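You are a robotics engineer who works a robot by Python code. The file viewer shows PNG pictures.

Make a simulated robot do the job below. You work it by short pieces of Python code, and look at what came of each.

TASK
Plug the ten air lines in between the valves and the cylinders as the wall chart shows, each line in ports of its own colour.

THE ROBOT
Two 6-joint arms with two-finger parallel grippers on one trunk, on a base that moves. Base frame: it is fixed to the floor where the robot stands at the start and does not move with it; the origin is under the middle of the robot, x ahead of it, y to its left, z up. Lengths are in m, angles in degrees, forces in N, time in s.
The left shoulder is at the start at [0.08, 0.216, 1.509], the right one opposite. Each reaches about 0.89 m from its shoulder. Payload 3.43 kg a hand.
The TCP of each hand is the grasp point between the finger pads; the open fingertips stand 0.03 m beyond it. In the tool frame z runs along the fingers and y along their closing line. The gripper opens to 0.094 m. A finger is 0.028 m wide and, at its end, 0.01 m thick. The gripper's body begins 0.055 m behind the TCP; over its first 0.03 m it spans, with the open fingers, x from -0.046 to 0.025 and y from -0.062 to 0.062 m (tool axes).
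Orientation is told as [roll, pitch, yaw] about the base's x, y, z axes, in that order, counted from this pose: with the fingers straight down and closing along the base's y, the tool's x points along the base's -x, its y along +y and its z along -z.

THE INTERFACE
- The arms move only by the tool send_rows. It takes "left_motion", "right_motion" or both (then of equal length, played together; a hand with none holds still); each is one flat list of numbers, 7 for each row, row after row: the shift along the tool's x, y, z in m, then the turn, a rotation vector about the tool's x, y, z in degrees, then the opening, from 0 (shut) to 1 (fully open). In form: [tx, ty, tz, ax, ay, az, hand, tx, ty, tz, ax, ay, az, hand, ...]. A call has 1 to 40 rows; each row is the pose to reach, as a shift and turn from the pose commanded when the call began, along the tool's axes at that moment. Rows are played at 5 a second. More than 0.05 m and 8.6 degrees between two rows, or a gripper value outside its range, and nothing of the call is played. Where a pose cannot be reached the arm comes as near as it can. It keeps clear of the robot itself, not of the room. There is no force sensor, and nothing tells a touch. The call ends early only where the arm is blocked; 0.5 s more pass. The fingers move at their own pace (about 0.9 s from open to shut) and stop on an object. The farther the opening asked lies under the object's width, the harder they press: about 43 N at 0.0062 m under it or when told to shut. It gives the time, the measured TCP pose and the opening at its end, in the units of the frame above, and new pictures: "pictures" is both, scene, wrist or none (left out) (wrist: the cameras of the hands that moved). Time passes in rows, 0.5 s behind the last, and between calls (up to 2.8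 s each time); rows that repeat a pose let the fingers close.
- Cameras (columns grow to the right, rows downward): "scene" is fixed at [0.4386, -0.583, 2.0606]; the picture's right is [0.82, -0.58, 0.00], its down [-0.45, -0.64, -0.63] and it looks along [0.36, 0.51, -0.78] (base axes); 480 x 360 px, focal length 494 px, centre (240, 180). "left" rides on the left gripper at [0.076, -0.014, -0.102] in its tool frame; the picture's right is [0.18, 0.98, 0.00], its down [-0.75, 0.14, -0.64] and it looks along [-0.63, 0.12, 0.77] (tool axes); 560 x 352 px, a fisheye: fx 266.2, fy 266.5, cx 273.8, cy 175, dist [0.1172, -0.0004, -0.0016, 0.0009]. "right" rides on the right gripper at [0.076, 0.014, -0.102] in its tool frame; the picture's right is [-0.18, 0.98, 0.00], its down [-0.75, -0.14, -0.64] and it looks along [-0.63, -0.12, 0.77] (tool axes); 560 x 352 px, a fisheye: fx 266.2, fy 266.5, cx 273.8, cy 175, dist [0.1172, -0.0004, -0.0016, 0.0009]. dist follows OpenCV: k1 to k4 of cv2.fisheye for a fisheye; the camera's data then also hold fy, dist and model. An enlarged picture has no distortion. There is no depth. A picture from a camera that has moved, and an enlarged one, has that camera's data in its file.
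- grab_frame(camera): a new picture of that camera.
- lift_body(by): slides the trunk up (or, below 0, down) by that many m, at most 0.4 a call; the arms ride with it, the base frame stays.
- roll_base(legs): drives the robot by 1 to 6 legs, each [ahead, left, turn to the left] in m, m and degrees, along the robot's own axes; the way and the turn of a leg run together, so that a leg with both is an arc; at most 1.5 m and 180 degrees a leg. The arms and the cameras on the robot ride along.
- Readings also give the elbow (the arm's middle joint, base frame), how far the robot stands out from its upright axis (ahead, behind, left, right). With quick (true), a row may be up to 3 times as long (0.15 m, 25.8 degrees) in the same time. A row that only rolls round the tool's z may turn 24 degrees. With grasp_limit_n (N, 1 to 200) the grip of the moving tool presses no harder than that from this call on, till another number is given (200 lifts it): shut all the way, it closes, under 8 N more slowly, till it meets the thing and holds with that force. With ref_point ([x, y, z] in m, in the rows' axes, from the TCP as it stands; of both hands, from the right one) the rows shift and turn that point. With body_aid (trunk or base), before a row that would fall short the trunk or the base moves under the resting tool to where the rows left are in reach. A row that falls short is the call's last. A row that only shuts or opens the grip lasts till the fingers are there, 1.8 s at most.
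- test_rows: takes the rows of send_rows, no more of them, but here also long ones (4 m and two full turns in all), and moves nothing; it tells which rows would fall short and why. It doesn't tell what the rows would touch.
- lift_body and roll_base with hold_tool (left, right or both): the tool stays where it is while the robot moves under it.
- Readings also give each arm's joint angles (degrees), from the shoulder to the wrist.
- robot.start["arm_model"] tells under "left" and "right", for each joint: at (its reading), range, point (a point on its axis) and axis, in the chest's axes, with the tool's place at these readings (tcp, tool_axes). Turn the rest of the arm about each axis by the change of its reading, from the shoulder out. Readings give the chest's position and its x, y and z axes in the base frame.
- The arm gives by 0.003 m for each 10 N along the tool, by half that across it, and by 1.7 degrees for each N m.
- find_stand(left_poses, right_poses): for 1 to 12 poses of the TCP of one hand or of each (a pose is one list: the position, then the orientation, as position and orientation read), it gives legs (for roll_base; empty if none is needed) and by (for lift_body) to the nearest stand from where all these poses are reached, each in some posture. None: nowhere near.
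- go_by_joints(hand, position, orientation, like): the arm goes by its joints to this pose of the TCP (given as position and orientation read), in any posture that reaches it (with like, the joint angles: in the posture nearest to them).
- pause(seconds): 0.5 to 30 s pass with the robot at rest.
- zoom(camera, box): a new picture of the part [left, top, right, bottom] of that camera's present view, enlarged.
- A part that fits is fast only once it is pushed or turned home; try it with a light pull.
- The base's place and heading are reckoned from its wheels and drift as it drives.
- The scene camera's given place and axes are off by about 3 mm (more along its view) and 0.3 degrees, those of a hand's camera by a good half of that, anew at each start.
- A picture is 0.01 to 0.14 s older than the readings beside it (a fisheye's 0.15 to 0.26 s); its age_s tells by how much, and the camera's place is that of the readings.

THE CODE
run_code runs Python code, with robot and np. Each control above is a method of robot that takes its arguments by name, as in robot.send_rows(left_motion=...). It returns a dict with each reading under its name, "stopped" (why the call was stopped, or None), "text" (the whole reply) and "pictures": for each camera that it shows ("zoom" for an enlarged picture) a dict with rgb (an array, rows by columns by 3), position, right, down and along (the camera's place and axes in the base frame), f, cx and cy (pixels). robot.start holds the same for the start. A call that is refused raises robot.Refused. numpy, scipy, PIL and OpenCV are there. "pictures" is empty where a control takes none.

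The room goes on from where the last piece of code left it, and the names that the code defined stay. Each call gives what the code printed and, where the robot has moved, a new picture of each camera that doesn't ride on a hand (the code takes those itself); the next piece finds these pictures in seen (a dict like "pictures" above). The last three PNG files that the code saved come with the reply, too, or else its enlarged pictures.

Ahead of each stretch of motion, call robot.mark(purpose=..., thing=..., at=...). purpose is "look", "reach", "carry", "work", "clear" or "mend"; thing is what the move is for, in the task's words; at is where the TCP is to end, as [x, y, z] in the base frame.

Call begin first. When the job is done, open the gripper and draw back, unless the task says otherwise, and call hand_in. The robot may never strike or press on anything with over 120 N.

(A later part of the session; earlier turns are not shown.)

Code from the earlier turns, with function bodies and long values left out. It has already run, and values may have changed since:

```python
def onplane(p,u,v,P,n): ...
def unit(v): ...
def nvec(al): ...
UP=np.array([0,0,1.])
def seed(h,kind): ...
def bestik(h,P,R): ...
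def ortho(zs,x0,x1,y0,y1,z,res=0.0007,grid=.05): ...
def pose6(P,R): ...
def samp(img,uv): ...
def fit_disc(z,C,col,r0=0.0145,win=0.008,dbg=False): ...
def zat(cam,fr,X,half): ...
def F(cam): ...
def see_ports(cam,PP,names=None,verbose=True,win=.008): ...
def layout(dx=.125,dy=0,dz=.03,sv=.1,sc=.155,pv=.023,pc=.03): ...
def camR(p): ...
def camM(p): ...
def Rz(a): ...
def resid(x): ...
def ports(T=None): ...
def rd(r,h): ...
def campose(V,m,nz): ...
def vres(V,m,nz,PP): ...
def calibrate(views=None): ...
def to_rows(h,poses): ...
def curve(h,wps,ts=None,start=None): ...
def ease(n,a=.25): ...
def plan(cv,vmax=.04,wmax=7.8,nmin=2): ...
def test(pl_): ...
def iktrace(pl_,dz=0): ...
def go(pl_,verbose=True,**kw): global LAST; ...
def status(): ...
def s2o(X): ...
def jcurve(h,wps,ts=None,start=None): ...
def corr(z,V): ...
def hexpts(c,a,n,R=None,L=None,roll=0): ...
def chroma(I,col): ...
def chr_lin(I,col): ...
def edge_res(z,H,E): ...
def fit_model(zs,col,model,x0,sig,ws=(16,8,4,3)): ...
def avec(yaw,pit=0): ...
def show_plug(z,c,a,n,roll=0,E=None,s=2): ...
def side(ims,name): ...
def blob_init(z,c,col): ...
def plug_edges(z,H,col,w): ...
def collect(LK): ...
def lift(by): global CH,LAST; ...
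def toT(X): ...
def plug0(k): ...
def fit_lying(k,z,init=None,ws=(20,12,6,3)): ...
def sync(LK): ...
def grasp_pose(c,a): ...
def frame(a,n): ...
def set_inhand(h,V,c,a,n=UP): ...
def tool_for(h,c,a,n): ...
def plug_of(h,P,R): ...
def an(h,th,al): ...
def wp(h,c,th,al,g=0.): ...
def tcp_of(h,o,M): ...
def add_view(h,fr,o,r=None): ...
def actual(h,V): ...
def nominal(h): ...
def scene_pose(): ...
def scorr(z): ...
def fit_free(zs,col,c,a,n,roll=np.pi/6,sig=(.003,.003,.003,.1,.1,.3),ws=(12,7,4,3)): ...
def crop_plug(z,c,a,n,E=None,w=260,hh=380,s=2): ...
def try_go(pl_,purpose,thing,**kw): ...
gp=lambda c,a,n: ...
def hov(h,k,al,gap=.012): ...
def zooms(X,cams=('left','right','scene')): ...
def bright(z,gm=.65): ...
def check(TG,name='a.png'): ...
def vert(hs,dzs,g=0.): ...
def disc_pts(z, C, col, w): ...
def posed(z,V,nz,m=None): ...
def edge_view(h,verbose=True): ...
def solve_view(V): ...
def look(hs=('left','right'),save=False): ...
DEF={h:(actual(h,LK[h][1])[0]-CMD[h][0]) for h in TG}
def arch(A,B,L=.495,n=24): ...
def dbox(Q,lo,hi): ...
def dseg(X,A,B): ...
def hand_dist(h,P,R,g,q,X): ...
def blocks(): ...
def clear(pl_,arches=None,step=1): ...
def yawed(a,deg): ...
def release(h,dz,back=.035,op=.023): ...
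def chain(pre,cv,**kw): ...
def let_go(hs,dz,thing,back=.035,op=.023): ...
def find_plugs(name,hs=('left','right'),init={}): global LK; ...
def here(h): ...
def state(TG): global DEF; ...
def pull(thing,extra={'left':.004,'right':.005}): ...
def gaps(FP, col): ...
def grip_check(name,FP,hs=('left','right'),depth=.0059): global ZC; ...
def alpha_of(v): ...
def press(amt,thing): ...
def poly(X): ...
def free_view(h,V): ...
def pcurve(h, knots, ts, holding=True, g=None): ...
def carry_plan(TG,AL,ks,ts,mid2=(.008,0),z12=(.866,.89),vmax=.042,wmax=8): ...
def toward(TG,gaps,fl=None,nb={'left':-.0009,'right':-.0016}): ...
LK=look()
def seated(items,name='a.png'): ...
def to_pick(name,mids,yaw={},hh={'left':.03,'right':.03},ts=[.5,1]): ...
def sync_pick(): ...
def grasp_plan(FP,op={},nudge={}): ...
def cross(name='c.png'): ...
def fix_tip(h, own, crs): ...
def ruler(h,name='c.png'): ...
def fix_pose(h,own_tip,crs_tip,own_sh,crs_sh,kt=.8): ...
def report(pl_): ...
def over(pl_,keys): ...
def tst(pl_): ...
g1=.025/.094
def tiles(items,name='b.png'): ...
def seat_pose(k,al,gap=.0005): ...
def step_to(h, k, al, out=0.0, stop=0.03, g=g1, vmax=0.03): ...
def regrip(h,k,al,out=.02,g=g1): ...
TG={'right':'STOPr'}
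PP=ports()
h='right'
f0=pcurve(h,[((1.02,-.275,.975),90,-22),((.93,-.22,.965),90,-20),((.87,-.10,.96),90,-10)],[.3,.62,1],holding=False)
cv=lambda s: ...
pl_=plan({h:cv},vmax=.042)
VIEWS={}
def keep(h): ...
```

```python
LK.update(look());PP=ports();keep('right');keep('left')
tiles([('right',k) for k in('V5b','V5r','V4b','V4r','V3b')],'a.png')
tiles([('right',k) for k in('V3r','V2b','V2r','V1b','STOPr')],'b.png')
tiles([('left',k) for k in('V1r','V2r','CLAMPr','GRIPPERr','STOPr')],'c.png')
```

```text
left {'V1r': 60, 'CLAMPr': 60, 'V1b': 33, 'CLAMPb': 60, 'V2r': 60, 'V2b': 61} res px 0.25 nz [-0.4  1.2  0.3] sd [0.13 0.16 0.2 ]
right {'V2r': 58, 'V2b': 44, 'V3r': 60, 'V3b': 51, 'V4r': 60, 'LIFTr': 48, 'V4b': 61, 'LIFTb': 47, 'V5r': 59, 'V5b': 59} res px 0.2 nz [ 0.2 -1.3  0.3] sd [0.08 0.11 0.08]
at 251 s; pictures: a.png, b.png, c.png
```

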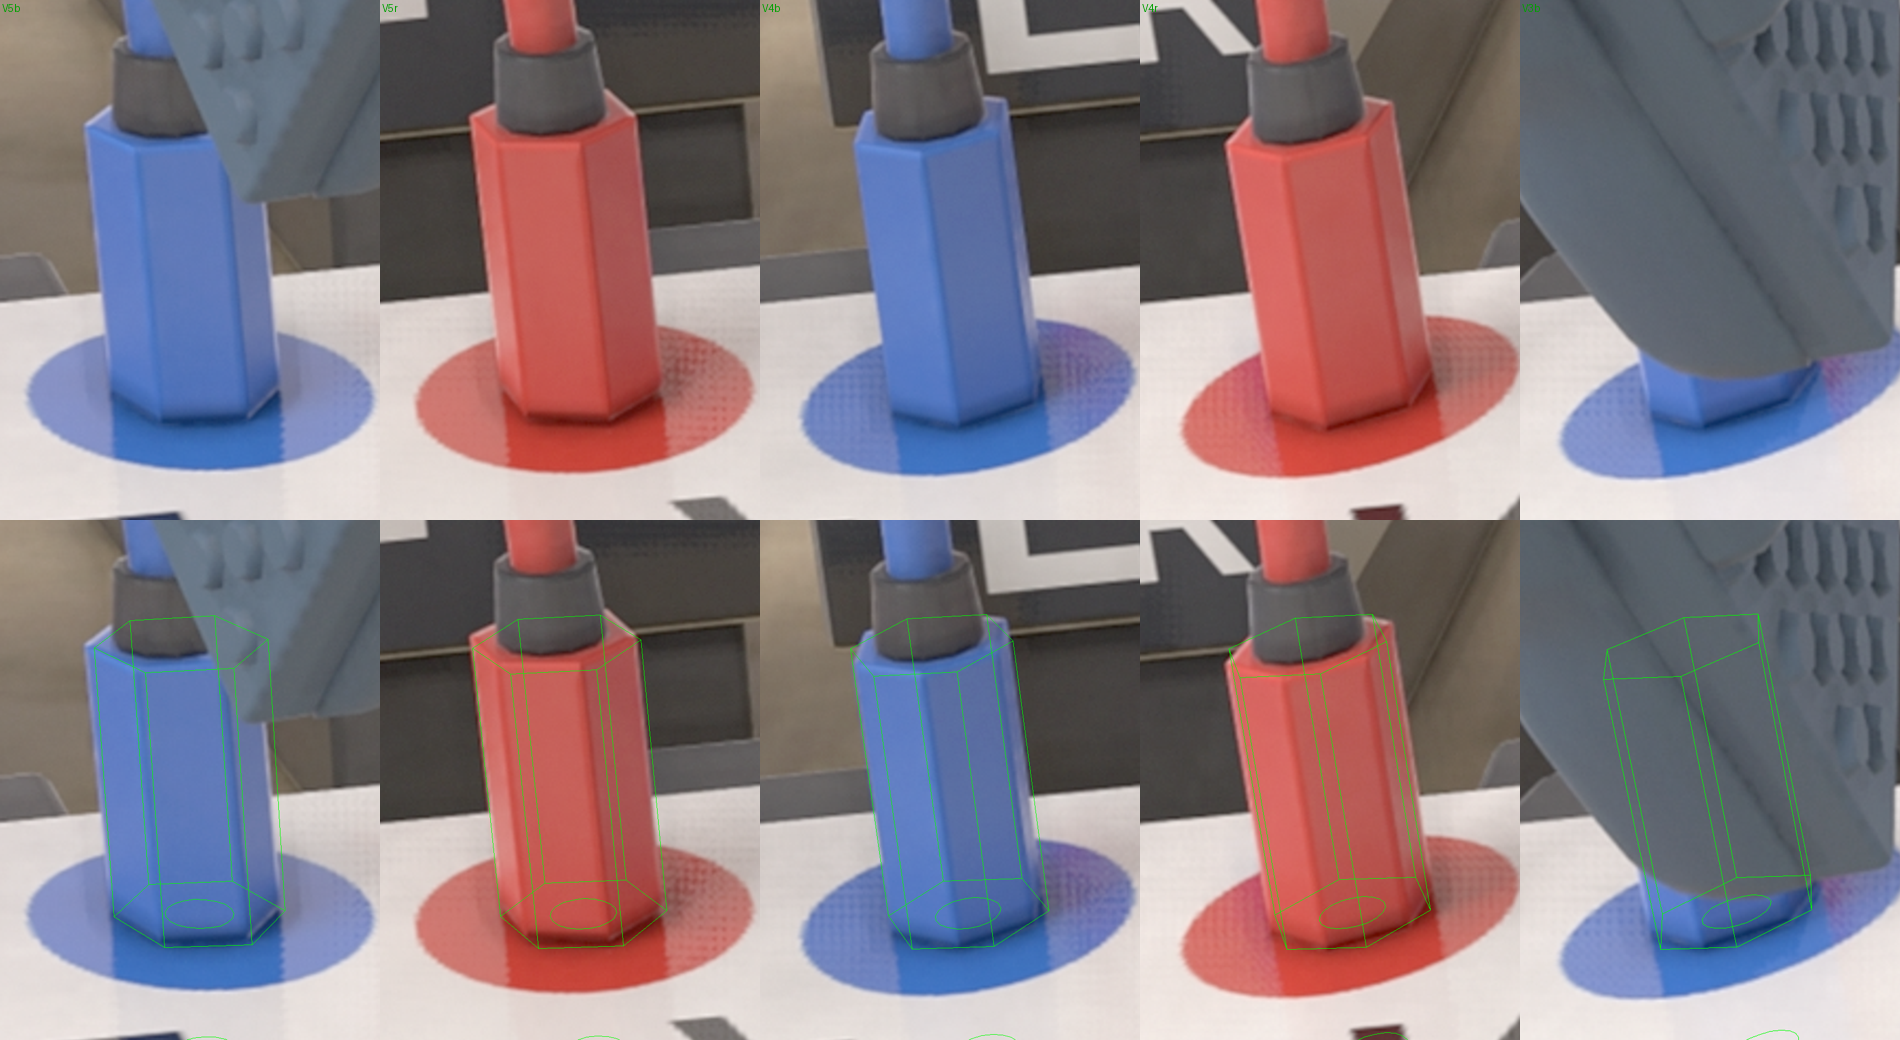

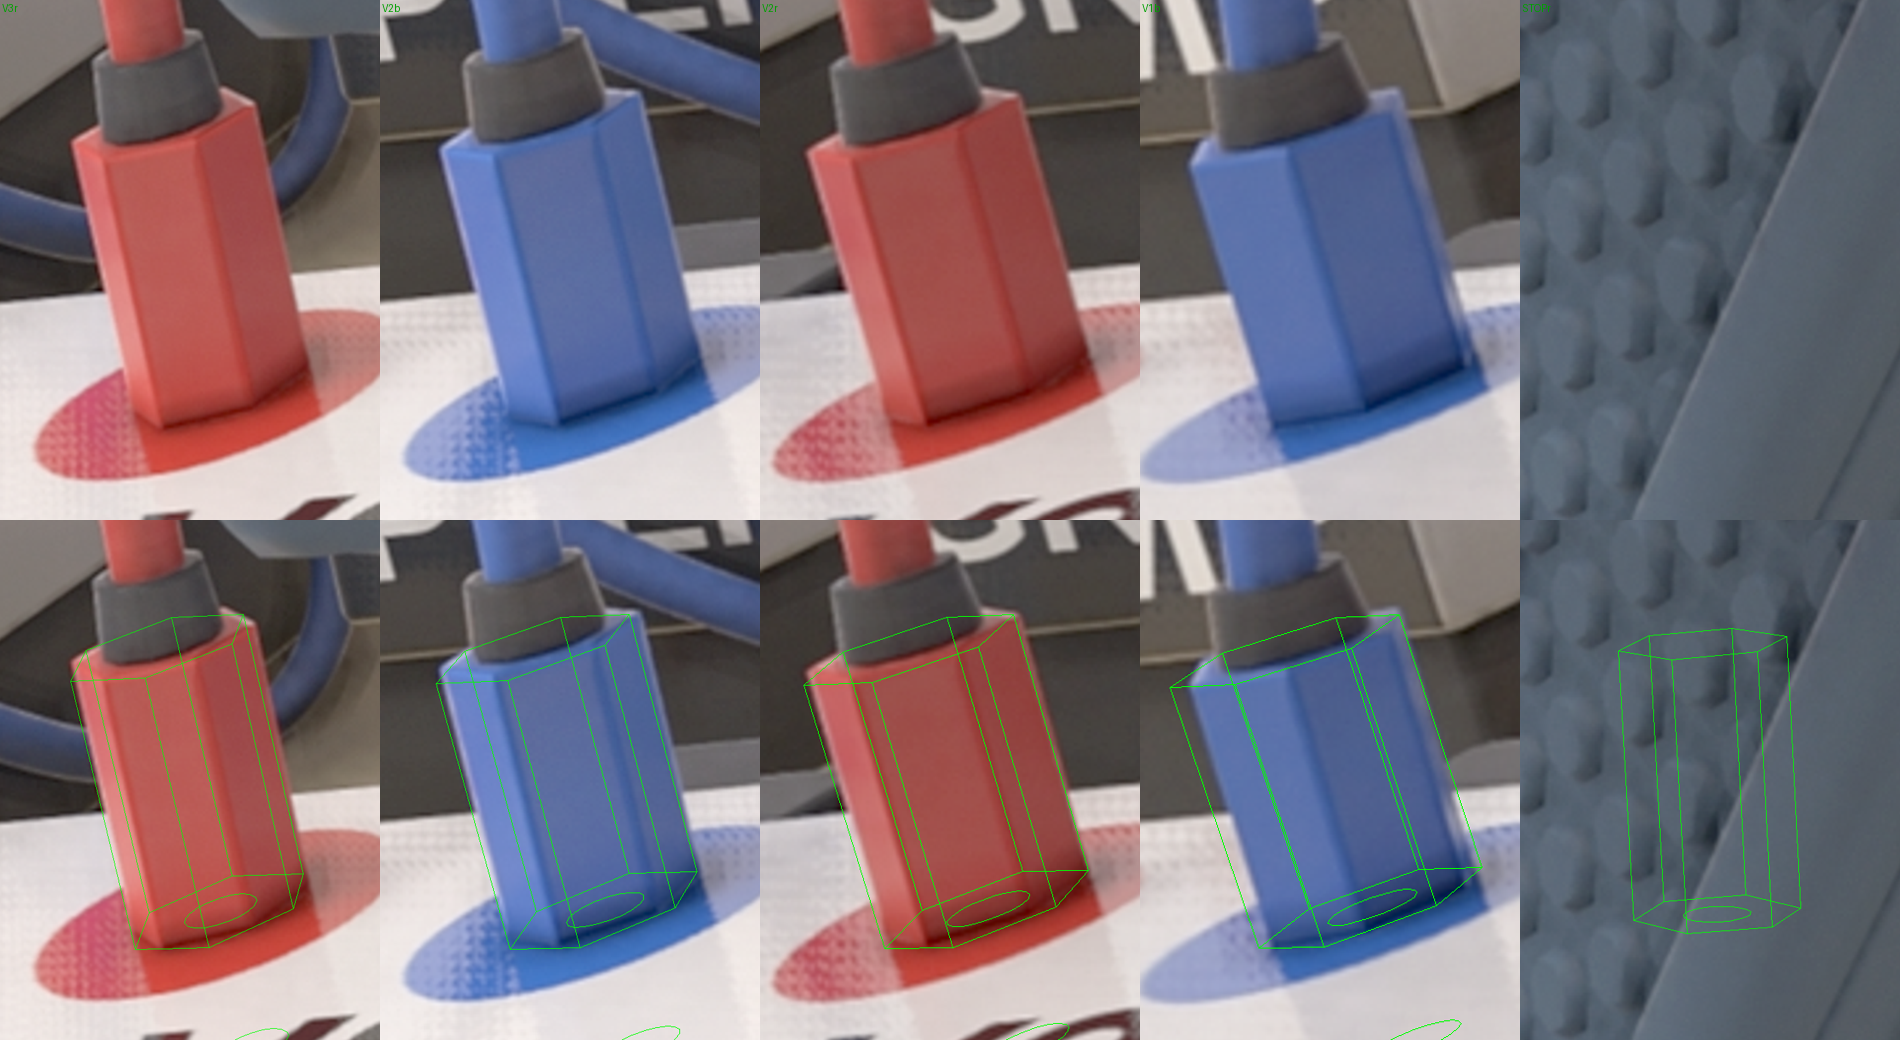

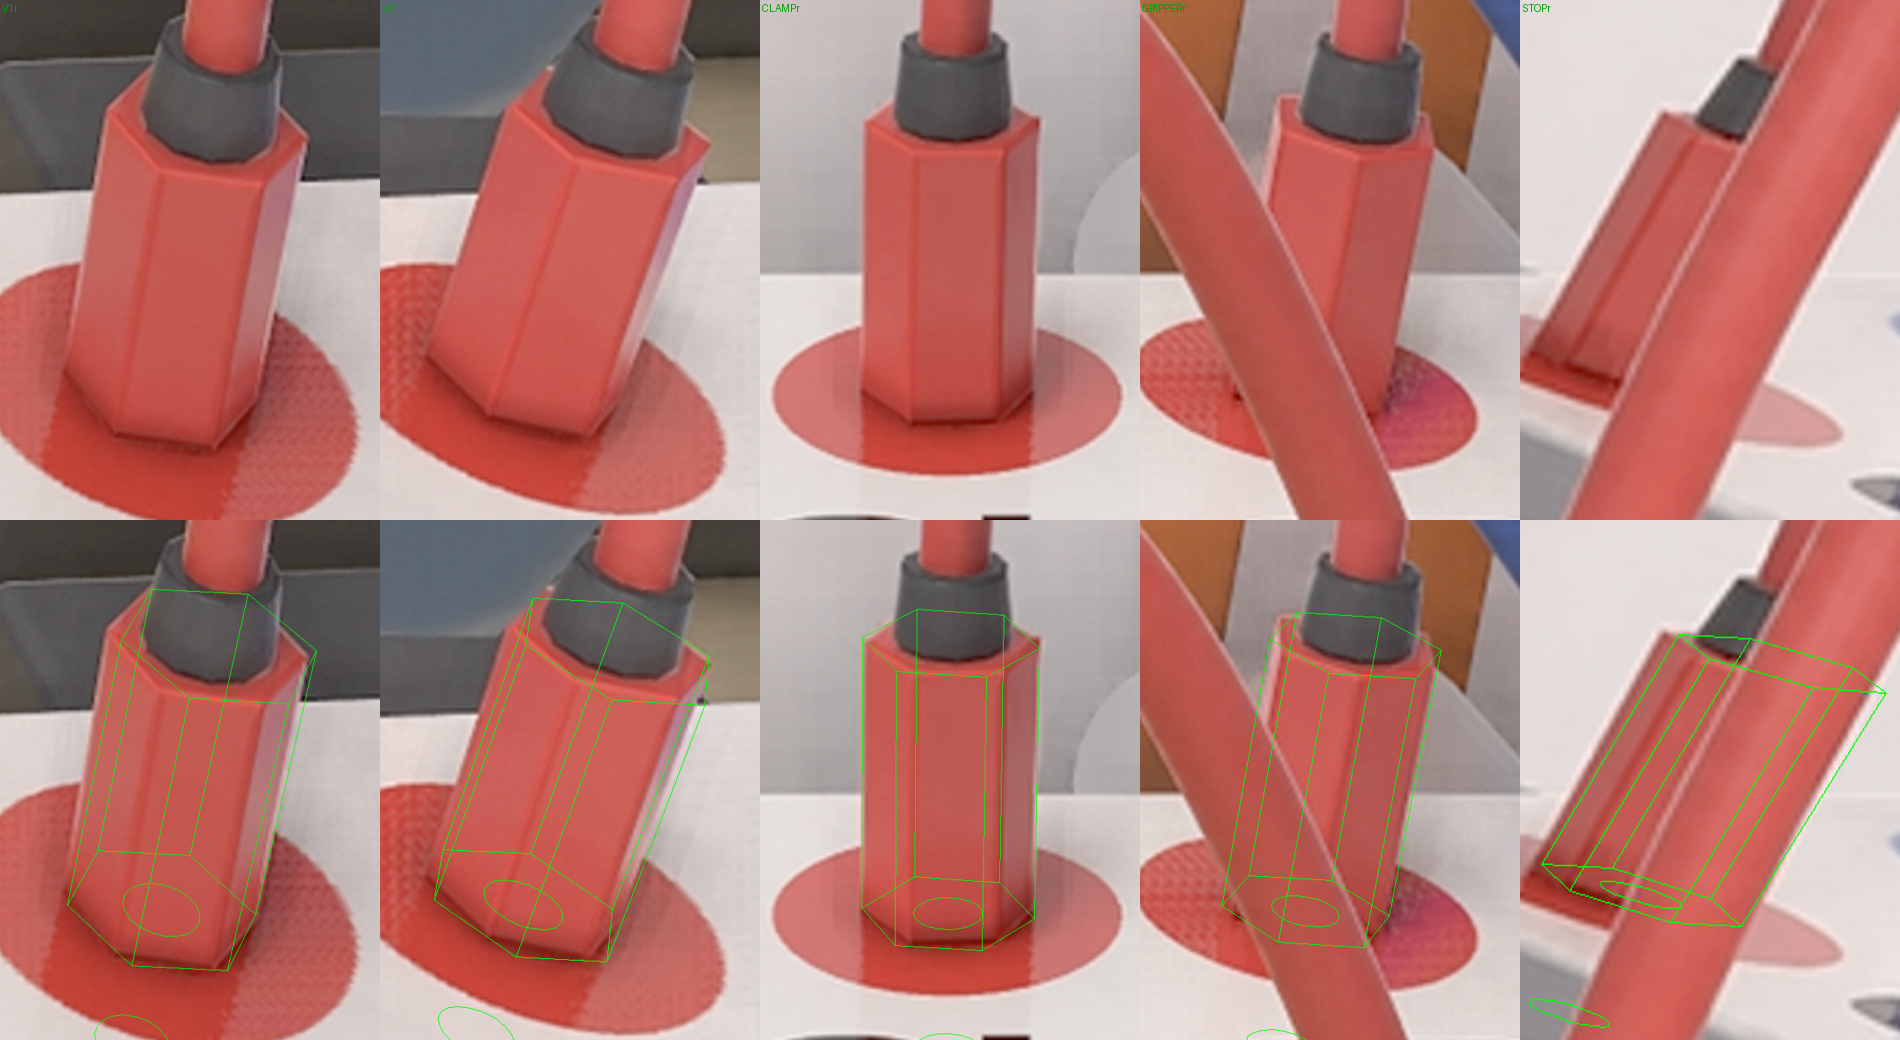

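Request:
hand_in()

```text
Handed in.
```

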